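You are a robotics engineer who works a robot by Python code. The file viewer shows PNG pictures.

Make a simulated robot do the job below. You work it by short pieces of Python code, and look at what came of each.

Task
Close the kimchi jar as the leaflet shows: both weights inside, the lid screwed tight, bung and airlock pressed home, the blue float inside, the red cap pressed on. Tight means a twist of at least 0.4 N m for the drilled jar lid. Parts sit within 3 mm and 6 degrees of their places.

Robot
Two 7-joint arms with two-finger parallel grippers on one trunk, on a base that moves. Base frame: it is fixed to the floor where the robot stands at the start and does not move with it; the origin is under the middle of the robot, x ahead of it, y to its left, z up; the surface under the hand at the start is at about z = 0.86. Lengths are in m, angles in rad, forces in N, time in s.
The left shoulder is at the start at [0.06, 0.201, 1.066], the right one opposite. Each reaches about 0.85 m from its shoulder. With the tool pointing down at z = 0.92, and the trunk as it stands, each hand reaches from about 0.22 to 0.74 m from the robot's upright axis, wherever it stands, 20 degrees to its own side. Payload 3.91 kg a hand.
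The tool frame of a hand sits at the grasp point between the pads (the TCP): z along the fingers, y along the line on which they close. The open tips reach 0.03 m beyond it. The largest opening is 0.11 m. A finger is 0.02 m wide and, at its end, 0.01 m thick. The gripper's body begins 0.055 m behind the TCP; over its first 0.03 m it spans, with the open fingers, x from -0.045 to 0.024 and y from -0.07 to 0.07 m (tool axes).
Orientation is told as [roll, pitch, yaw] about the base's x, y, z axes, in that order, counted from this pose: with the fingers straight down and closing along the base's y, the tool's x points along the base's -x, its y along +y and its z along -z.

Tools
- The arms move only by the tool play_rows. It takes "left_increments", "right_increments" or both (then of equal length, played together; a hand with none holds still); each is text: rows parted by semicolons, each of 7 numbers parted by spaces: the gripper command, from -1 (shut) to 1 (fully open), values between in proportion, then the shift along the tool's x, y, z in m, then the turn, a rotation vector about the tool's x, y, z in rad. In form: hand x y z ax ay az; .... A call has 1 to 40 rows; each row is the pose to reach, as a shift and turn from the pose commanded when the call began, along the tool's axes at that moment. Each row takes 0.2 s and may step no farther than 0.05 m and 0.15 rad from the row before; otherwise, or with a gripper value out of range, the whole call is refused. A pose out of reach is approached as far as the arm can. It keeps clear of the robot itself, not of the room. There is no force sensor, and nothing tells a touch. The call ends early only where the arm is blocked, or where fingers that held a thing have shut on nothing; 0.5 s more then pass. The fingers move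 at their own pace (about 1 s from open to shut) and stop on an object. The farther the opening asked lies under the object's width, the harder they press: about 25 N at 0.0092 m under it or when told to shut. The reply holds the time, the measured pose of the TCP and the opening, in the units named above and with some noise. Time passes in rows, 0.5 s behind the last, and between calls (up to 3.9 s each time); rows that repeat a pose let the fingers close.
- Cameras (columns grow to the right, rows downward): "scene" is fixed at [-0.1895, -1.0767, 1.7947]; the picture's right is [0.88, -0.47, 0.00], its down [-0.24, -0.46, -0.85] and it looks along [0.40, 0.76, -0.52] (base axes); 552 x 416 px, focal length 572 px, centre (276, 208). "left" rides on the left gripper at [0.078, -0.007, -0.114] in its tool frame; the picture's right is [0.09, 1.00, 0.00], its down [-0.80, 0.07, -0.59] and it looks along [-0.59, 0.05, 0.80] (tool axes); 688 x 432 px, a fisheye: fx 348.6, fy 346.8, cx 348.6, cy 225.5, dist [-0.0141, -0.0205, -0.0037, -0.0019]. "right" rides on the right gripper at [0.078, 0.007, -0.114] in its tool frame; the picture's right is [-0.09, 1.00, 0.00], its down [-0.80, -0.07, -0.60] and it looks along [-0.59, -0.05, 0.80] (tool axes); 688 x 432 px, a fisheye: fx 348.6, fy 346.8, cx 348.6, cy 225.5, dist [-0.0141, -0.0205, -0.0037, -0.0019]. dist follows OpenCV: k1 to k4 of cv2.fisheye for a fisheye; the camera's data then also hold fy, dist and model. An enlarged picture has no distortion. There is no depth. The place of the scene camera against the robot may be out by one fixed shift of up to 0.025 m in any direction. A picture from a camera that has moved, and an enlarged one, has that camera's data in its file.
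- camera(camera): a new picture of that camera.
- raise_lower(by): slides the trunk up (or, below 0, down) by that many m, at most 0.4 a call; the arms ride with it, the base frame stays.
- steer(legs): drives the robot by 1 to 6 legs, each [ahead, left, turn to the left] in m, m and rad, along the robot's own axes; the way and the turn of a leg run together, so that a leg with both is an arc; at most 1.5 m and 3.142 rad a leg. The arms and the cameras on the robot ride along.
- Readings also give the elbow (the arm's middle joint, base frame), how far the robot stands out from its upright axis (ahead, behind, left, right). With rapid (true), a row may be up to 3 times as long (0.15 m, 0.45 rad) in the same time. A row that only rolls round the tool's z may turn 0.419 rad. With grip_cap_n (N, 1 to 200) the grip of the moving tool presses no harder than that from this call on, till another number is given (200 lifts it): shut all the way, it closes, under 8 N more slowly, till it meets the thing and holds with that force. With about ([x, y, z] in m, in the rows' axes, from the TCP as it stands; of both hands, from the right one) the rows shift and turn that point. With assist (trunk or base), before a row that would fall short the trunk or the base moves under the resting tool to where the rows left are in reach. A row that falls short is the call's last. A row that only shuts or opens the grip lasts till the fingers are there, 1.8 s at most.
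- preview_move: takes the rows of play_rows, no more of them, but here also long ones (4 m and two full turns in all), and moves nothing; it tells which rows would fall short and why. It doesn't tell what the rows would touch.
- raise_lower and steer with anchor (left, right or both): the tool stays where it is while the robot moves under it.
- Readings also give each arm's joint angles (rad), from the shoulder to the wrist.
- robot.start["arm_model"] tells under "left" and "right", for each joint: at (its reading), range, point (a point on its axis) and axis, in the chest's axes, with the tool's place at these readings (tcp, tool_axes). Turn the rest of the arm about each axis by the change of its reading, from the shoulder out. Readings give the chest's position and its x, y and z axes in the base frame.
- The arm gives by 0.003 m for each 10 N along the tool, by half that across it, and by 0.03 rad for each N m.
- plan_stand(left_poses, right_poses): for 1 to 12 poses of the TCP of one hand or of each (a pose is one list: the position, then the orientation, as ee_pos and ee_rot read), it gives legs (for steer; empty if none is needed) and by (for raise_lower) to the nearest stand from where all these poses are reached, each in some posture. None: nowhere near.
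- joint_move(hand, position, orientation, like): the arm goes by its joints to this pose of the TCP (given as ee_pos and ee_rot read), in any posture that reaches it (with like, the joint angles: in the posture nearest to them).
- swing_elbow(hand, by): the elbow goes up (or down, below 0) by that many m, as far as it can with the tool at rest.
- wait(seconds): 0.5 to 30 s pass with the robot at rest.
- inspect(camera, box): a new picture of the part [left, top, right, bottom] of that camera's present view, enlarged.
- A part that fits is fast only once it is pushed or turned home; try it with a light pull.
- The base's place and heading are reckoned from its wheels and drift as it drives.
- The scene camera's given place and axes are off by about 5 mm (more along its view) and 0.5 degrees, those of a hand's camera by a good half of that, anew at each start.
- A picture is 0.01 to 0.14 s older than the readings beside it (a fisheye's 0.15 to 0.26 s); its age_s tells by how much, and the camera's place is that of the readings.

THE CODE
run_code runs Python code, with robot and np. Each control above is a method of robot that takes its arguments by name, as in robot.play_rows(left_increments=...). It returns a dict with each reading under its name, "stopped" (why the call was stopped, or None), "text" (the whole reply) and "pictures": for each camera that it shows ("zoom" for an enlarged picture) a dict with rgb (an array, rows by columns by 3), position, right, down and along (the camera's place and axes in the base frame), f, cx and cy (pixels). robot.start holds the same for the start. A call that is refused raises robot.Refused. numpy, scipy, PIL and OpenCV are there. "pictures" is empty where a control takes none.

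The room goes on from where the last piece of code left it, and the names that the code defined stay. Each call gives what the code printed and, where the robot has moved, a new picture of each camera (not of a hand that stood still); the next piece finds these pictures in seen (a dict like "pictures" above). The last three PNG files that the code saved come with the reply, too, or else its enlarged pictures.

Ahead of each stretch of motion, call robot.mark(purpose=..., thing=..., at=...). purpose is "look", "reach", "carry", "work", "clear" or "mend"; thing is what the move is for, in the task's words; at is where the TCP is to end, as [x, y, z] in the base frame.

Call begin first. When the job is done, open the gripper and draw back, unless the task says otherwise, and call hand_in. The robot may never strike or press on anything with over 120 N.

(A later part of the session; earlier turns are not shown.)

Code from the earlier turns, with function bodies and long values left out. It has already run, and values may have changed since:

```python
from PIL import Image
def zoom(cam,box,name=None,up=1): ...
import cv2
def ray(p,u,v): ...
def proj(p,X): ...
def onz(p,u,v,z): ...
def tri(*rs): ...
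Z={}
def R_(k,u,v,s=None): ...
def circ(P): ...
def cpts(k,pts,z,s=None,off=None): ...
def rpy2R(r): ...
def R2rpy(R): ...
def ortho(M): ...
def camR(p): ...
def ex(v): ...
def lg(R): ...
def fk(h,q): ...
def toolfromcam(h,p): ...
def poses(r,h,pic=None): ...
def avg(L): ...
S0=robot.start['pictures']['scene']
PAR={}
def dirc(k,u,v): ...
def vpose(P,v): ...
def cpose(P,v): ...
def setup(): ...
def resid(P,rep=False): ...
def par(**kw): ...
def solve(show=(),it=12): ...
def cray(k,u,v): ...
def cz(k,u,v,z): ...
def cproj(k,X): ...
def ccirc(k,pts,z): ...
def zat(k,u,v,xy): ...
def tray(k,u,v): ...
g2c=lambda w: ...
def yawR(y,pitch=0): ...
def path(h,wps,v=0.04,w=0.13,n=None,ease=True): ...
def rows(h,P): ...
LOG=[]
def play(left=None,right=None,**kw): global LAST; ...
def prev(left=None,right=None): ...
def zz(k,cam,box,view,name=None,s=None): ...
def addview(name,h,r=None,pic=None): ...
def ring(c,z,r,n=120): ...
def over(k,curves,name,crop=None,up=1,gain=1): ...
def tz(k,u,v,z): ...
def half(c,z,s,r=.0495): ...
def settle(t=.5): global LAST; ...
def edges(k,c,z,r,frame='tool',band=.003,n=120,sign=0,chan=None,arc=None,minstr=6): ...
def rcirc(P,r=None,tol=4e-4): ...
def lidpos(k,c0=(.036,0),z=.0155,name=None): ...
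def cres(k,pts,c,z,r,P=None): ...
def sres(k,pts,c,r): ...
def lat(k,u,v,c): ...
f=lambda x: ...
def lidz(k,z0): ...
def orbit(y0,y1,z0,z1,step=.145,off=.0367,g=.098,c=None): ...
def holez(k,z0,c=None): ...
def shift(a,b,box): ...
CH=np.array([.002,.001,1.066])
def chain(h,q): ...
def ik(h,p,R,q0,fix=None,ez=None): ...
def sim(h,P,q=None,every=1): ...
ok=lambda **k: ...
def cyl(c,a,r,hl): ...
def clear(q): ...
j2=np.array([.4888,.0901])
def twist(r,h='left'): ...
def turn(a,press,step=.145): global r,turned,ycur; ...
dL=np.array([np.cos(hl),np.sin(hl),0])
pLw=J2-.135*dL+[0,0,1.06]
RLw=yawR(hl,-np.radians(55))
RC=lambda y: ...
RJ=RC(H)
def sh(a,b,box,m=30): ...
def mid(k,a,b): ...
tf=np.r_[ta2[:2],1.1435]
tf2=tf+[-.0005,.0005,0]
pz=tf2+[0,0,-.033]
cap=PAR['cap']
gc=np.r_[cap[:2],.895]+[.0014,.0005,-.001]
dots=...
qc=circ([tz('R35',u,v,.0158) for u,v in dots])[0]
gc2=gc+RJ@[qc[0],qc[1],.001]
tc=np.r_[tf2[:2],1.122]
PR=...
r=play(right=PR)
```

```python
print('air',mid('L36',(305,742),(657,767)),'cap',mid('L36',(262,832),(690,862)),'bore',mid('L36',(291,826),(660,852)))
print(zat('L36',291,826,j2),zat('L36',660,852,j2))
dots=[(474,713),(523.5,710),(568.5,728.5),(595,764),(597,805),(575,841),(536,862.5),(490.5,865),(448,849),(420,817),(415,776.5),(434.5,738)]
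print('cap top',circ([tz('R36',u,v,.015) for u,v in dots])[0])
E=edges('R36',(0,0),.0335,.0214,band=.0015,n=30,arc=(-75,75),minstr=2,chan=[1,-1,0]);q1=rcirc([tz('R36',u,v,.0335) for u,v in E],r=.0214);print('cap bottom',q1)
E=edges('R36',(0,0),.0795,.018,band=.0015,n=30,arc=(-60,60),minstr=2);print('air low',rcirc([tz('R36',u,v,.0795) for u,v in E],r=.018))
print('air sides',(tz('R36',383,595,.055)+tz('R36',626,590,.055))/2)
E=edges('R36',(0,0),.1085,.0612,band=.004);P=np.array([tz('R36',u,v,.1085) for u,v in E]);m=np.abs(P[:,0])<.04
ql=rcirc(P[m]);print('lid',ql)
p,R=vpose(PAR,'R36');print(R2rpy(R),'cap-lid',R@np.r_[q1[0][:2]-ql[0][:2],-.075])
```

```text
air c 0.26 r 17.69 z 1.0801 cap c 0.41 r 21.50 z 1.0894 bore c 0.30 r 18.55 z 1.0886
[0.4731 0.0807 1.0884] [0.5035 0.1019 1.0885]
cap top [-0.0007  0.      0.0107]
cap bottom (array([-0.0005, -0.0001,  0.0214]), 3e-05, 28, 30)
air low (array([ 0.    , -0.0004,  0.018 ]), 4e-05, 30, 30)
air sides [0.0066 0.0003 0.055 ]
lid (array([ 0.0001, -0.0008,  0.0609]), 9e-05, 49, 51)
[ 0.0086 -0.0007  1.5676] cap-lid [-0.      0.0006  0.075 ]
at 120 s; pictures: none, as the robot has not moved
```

```python
tc2=tc+[.0001,-.0003,0]
robot.mark(purpose='work',thing='red cap',at=list(tc2+[0,0,-.014]))
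r=play(right=[(tc2+[0,0,-d],RJ,.02) for d in [.003,.006,.009,.012,.016,.019,.0215]])
settle()
zz('L37','left',[280,150,410,275],'L22','c.png');
zz('R37','right',[250,25,450,260],'R36','a.png');
```

```text
rows 7 t 121.6 stopped None
  right cmd [0.4893 0.0895 1.1005] [ 0.     -0.006   1.5708] open 0.0416 q [-0.291, 1.042, 0.991, 0.986, -0.977, 1.759, -0.503]
     err mm [0.7 0.3 8.2] mrad [-2.   5.  -2.8]
     err mm [-2.1 -1.2  8.1] mrad [-1.2  3.4 -3.4]
t 122.1
  left open 0.109 q [0.956, 0.093, 0.648, 2.124, 0.817, 0.785, -1.955]
     err mm [-0.4 -0.3 -0.1] mrad [2.4 3.6 1.4]
     err mm [-2.7 -1.6 -0.6] mrad [3.2 2.2 1.2]
     err mm [-1.7 -0.1  0.2] mrad [2.3 3.5 1. ]
  right open 0.0416 q [-0.291, 1.042, 0.993, 0.986, -0.977, 1.758, -0.501]
     err mm [0.8 0.3 8.2] mrad [-2.   5.  -4.8]
     err mm [-2.3 -0.6  8.4] mrad [ 1.3  3.  -4.3]
     err mm [-0.5 -1.8  9. ] mrad [ 1.4  1.9 -4.4]
at 122 s; pictures: scene, right, c.png, a.png
```

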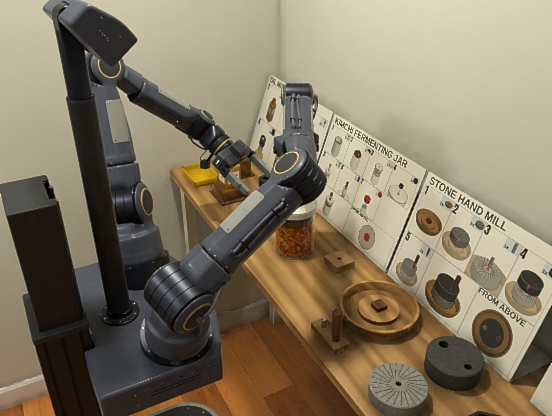

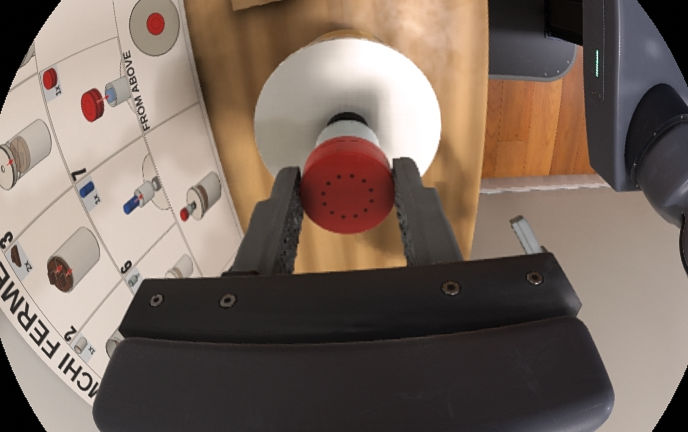

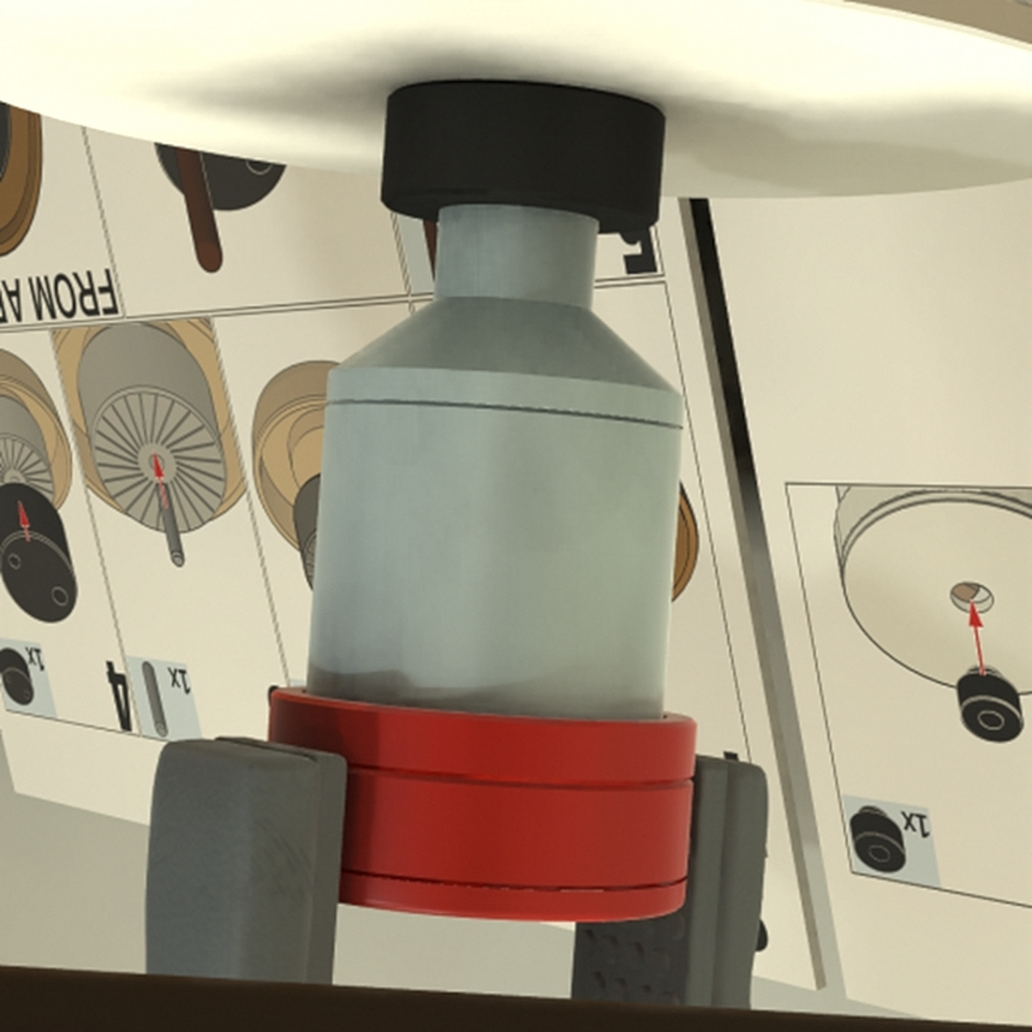

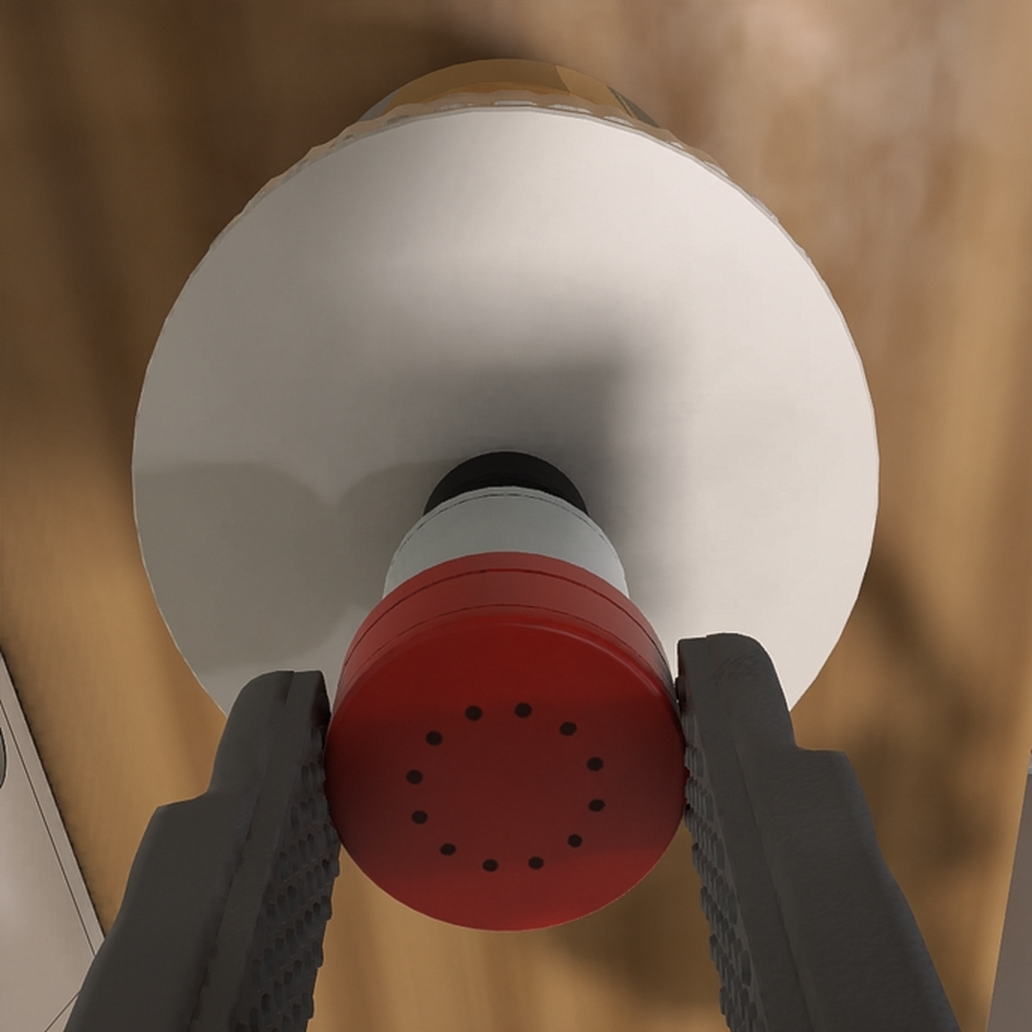

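```python
r=play(right=[(tc2+[0,0,-d],RJ,.02) for d in [.016,.0126]])
settle(1.0)
zz('L38','left',[280,150,410,275],'L22','c.png');
def cmp(a,b): print('cap',sh(a,b,(360,690,720,940)),'airlock',sh(a,b,(330,290,690,440)),'bung',sh(a,b,(370,170,680,250)),'lid edge',sh(a,b,(670,170,960,230),15),'wall',sh(a,b,(780,470,980,760),15))
cmp('L37','L38')
for rr,c in LOG[-6:]: print(rr['clock'],'cmd',c['right'][0][2].round(4),'fk',(fk('right',rr['right_joint angles'])[0]+CH).round(4),'ee',rr['right_ee_pos'][2])
```

```text
rows 2 t 122.8 stopped None
  right cmd [0.4893 0.0895 1.1094] [ 0.     -0.006   1.5708] open 0.0416 q [-0.295, 1.04, 0.988, 0.984, -0.974, 1.763, -0.501]
     err mm [ 1.   0.5 -0.6] mrad [-5.   6.  -4.8]
     err mm [-1.1 -1.2  1.2] mrad [-4.2  5.4 -5. ]
t 123.8
  left open 0.109 q [0.958, 0.087, 0.648, 2.126, 0.82, 0.789, -1.957]
     err mm [ 0.  -0.1  0.1] mrad [ 2.6  5.1 -0.3]
     err mm [-1.4 -1.8  1.5] mrad [3.3 2.2 1.2]
     err mm [ 0.9 -0.5 -0. ] mrad [2.8 2.8 0.2]
  right open 0.0416 q [-0.295, 1.04, 0.988, 0.984, -0.974, 1.763, -0.501]
     err mm [ 0.8  0.5 -0.6] mrad [-5.   6.  -3.8]
     err mm [-0.8 -1.2  1.3] mrad [-4.3  5.6 -5. ]
     err mm [-0.2 -1.2 -0.7] mrad [-4.1  7.  -4.4]
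cap (np.float64(-3.9), np.float64(-1.5), 0.99) airlock (np.float64(-2.4), np.float64(-1.2), 0.98) bung (np.float64(-3.6), np.float64(-1.8), 0.99) lid edge (np.float64(-2.1), np.float64(-1.5), 1.0) wall (np.float64(-2.1), np.float64(-0.6), 1.0)
119.5 cmd 1.122 fk [0.4881 0.0891 1.1251] ee 1.123
120.0 cmd 1.122 fk [0.4881 0.0891 1.1251] ee 1.123
121.6 cmd 1.1005 fk [0.4885 0.088  1.11  ] ee 1.1087
122.1 cmd 1.1005 fk [0.4882 0.0886 1.1104] ee 1.1087
122.8 cmd 1.1094 fk [0.4875 0.0882 1.1112] ee 1.1088
123.8 cmd 1.1094 fk [0.4875 0.0882 1.1112] ee 1.1088
at 124 s; pictures: scene, c.png
```

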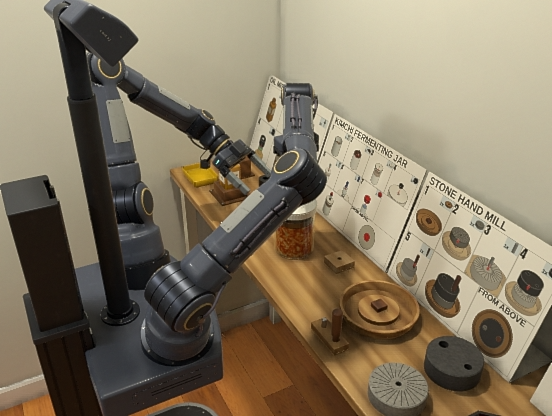

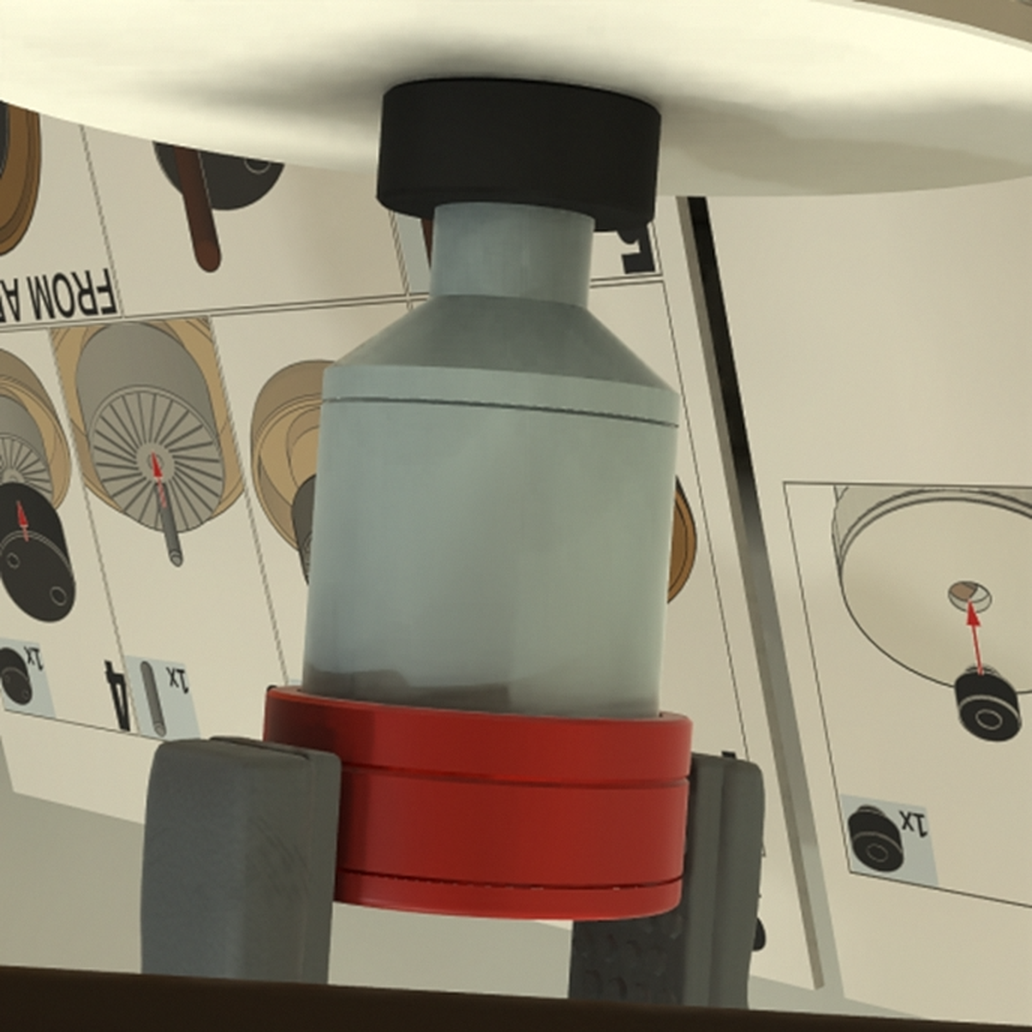

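```python
pe=np.array([.45,-.04,1.15])
robot.mark(purpose='clear',thing='red cap',at=list(pe))
pz=tc2+[0,0,-.017]
r=play(right=[(pz,RJ,.02),(pz,RJ,.07)])
assert r['right_gripper_width']>.06
PR=path('right',[(pz+[0,-.012,.014],RJ,.085),(pz+[-.008,-.055,.036],RJ,.11),(pe,RJ,.11)],v=.025)
PL=path('left',[(pLw-.045*dL+[0,0,.015],RLw,.11)],n=len(PR))
assert ok(left=PL,right=PR)
r=play(left=PL,right=PR)
settle()
addview('L39','left')
zz('L39','left',[275,10,420,250],'L39');Image.fromarray(Z['L39']['rgb'][::-1,::-1]).resize((1032,1032),Image.LANCZOS).save('a.png')
zz('L39b','left',[290,125,405,245],'L39','b.png')
zz('S39','scene',[245,160,345,270],'S','c.png');
```

```text
rows 2 t 124.7 stopped None
  right cmd [0.4893 0.0895 1.105 ] [ 0.     -0.006   1.5708] open 0.0693 q [-0.291, 1.044, 0.984, 0.991, -0.974, 1.756, -0.499]
     err mm [-0.9 -0.8  0.9] mrad [-7.   6.  -3.8]
     err mm [-0.7 -1.7  1.4] mrad [-6.4  7.4 -6. ]
every row is in reach
rows 7 t 127.1 stopped None
  left cmd [0.3908 0.2411 1.075 ] [ 0.     -0.9599 -0.9948] open 0.109 q [1.044, -0.01, 0.56, 2.107, 0.812, 0.988, -2.016]
     err mm [-1.6 -2.1 -0.4] mrad [3.2 4.1 1.4]
     err mm [-2.6 -1.3  0.4] mrad [2.6 3.2 0.3]
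  right cmd [ 0.45 -0.04  1.15] [ 0.     -0.006   1.5708] open 0.1095 q [0.059, 0.726, 1.117, 1.335, -0.822, 1.756, -0.56]
     err mm [-0.3 -0.2  1.9] mrad [ 1.   5.  -4.8]
     err mm [-2.6  1.2  2.6] mrad [ 0.8  4.2 -2. ]
t 127.6
  left open 0.109 q [1.044, -0.01, 0.56, 2.107, 0.812, 0.988, -2.016]
     err mm [-1.6 -2.1 -0.4] mrad [3.2 4.1 1.4]
     err mm [-2.6 -1.4  0.4] mrad [2.6 3.2 0.3]
     err mm [-0.3 -0.2 -0.9] mrad [2.2 4.4 2.6]
  right open 0.1095 q [0.059, 0.726, 1.117, 1.333, -0.822, 1.756, -0.56]
     err mm [-0.4 -0.2  2.1] mrad [ 1.   5.  -4.8]
     err mm [-2.1  1.   3. ] mrad [ 2.1  3.7 -3.5]
     err mm [-1.1 -0.5  0.9] mrad [ 2.2  3.7 -4.1]
at 128 s; pictures: scene, right, left, a.png, b.png, c.png
```

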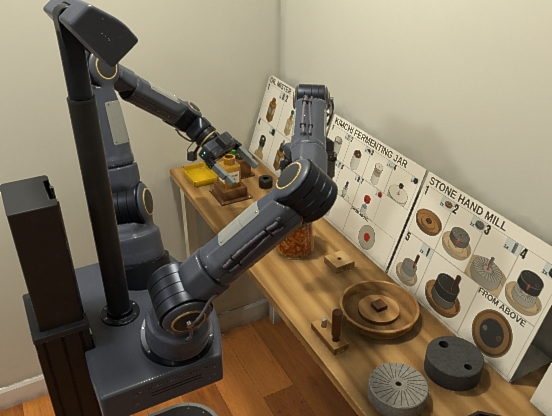

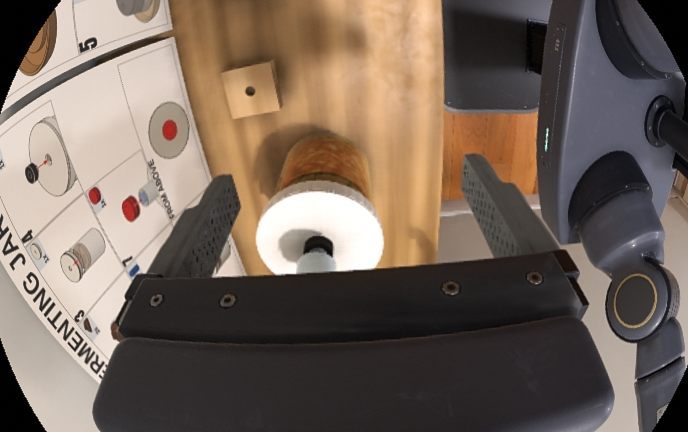

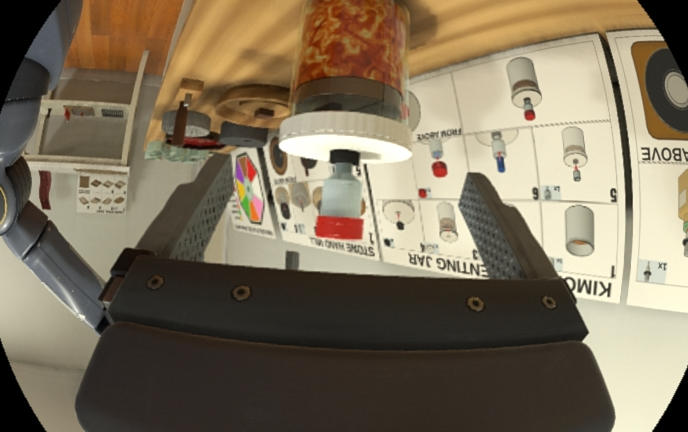

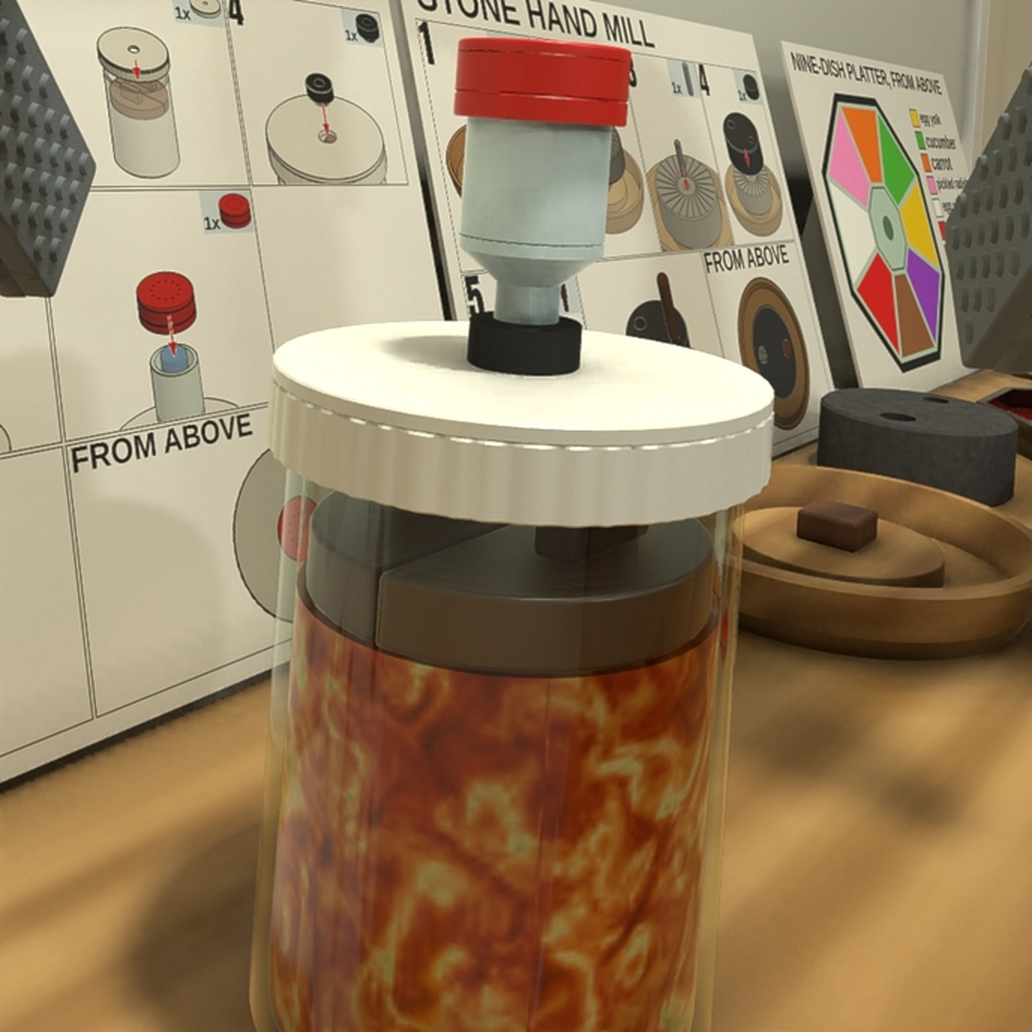

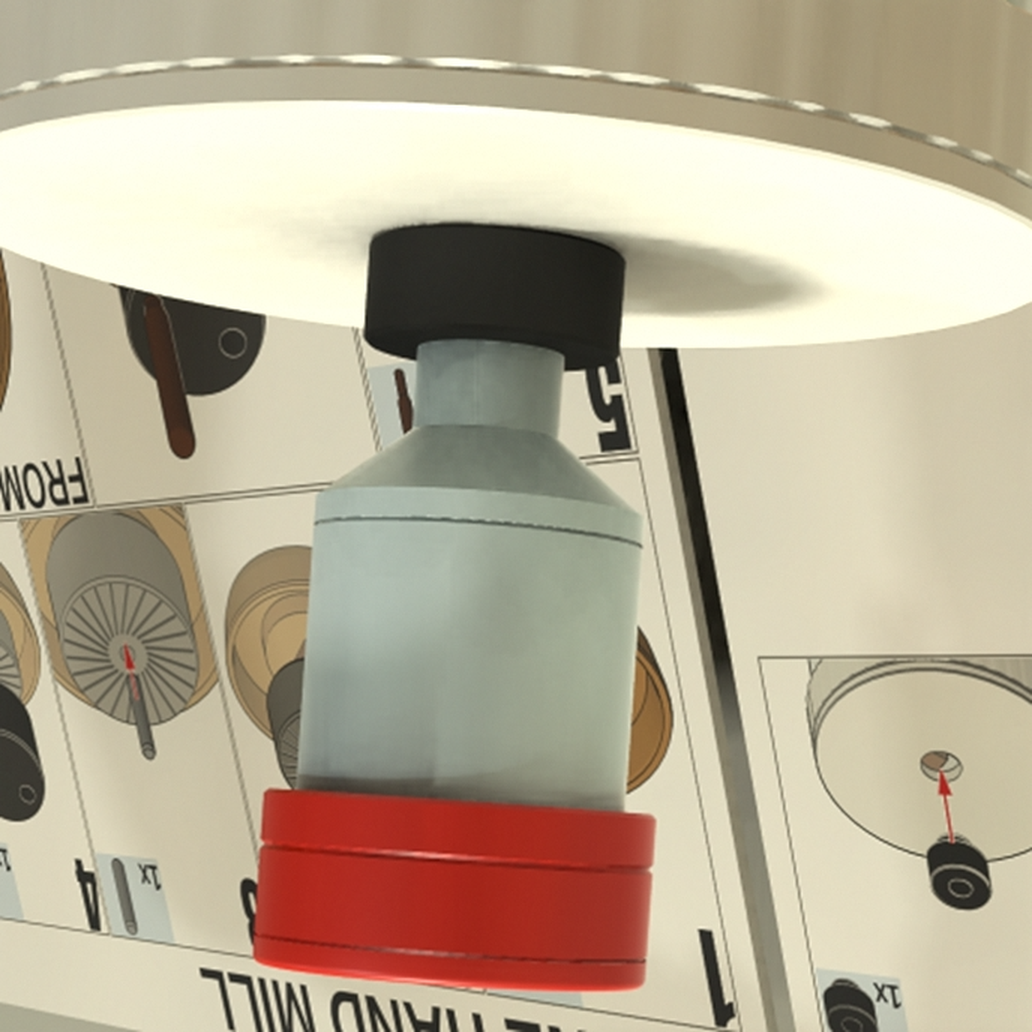

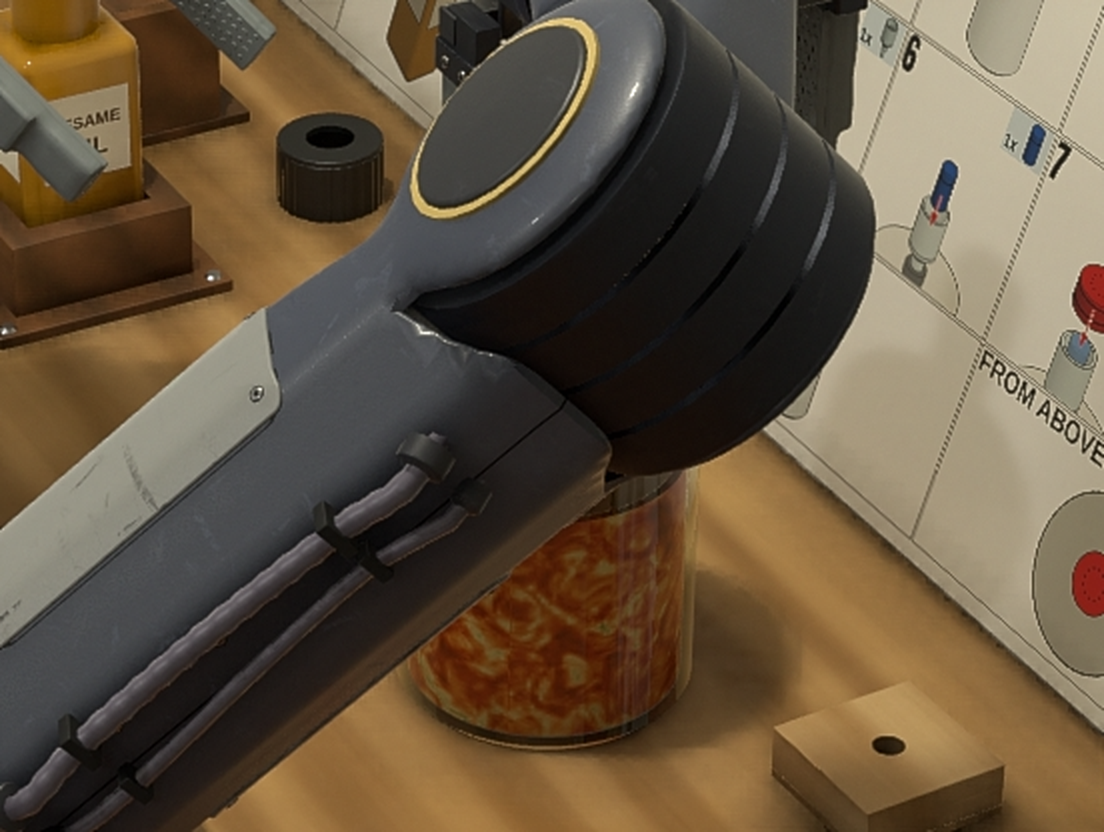

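```python
print('bung',mid('L39b',(370,243),(626,262)),'| shoulder',mid('L39b',(417,346),(564,356)),'| cap bottom',mid('L39b',(263,789),(655,817)),'| cap top',mid('L39b',(253,958),(646,983)))
print('cap edge heights',zat('L39b',263,789,j2)[2],zat('L39b',655,817,j2)[2])
A=S0['rgb'];B=seen['scene']['rgb']
for n,(l,t,r_,b_) in {'mill handle':(312,318,352,358),'bowl':(340,280,422,340),'stone1':(366,360,430,410),'stone2':(424,334,486,392),'black cap':(256,173,267,191),'stand':(324,262,356,274),'leaflet':(350,130,430,200)}.items():
    M=cv2.matchTemplate(B[t-4:b_+4,l-4:r_+4],A[t:b_,l:r_],cv2.TM_CCOEFF_NORMED);i=np.unravel_index(M.argmax(),M.shape);print(n,i[1]-4,i[0]-4,round(float(M.max()),2))
```

```text
bung c 0.19 r 13.99 z 1.0145 | shoulder c 0.12 r 8.04 z 1.0253 | cap bottom c 0.16 r 21.46 z 1.0748 | cap top c 0.40 r 21.53 z 1.0931
cap edge heights 1.074751870275367 1.074790823188509
mill handle 0 0 0.45
bowl 0 0 0.85
stone1 0 0 0.85
stone2 0 0 1.0
black cap 0 0 0.99
stand 0 0 0.83
leaflet 0 0 0.99
at 128 s; pictures: none, as the robot has not moved
```

Request:
hand_in()

```text
Handed in.
```

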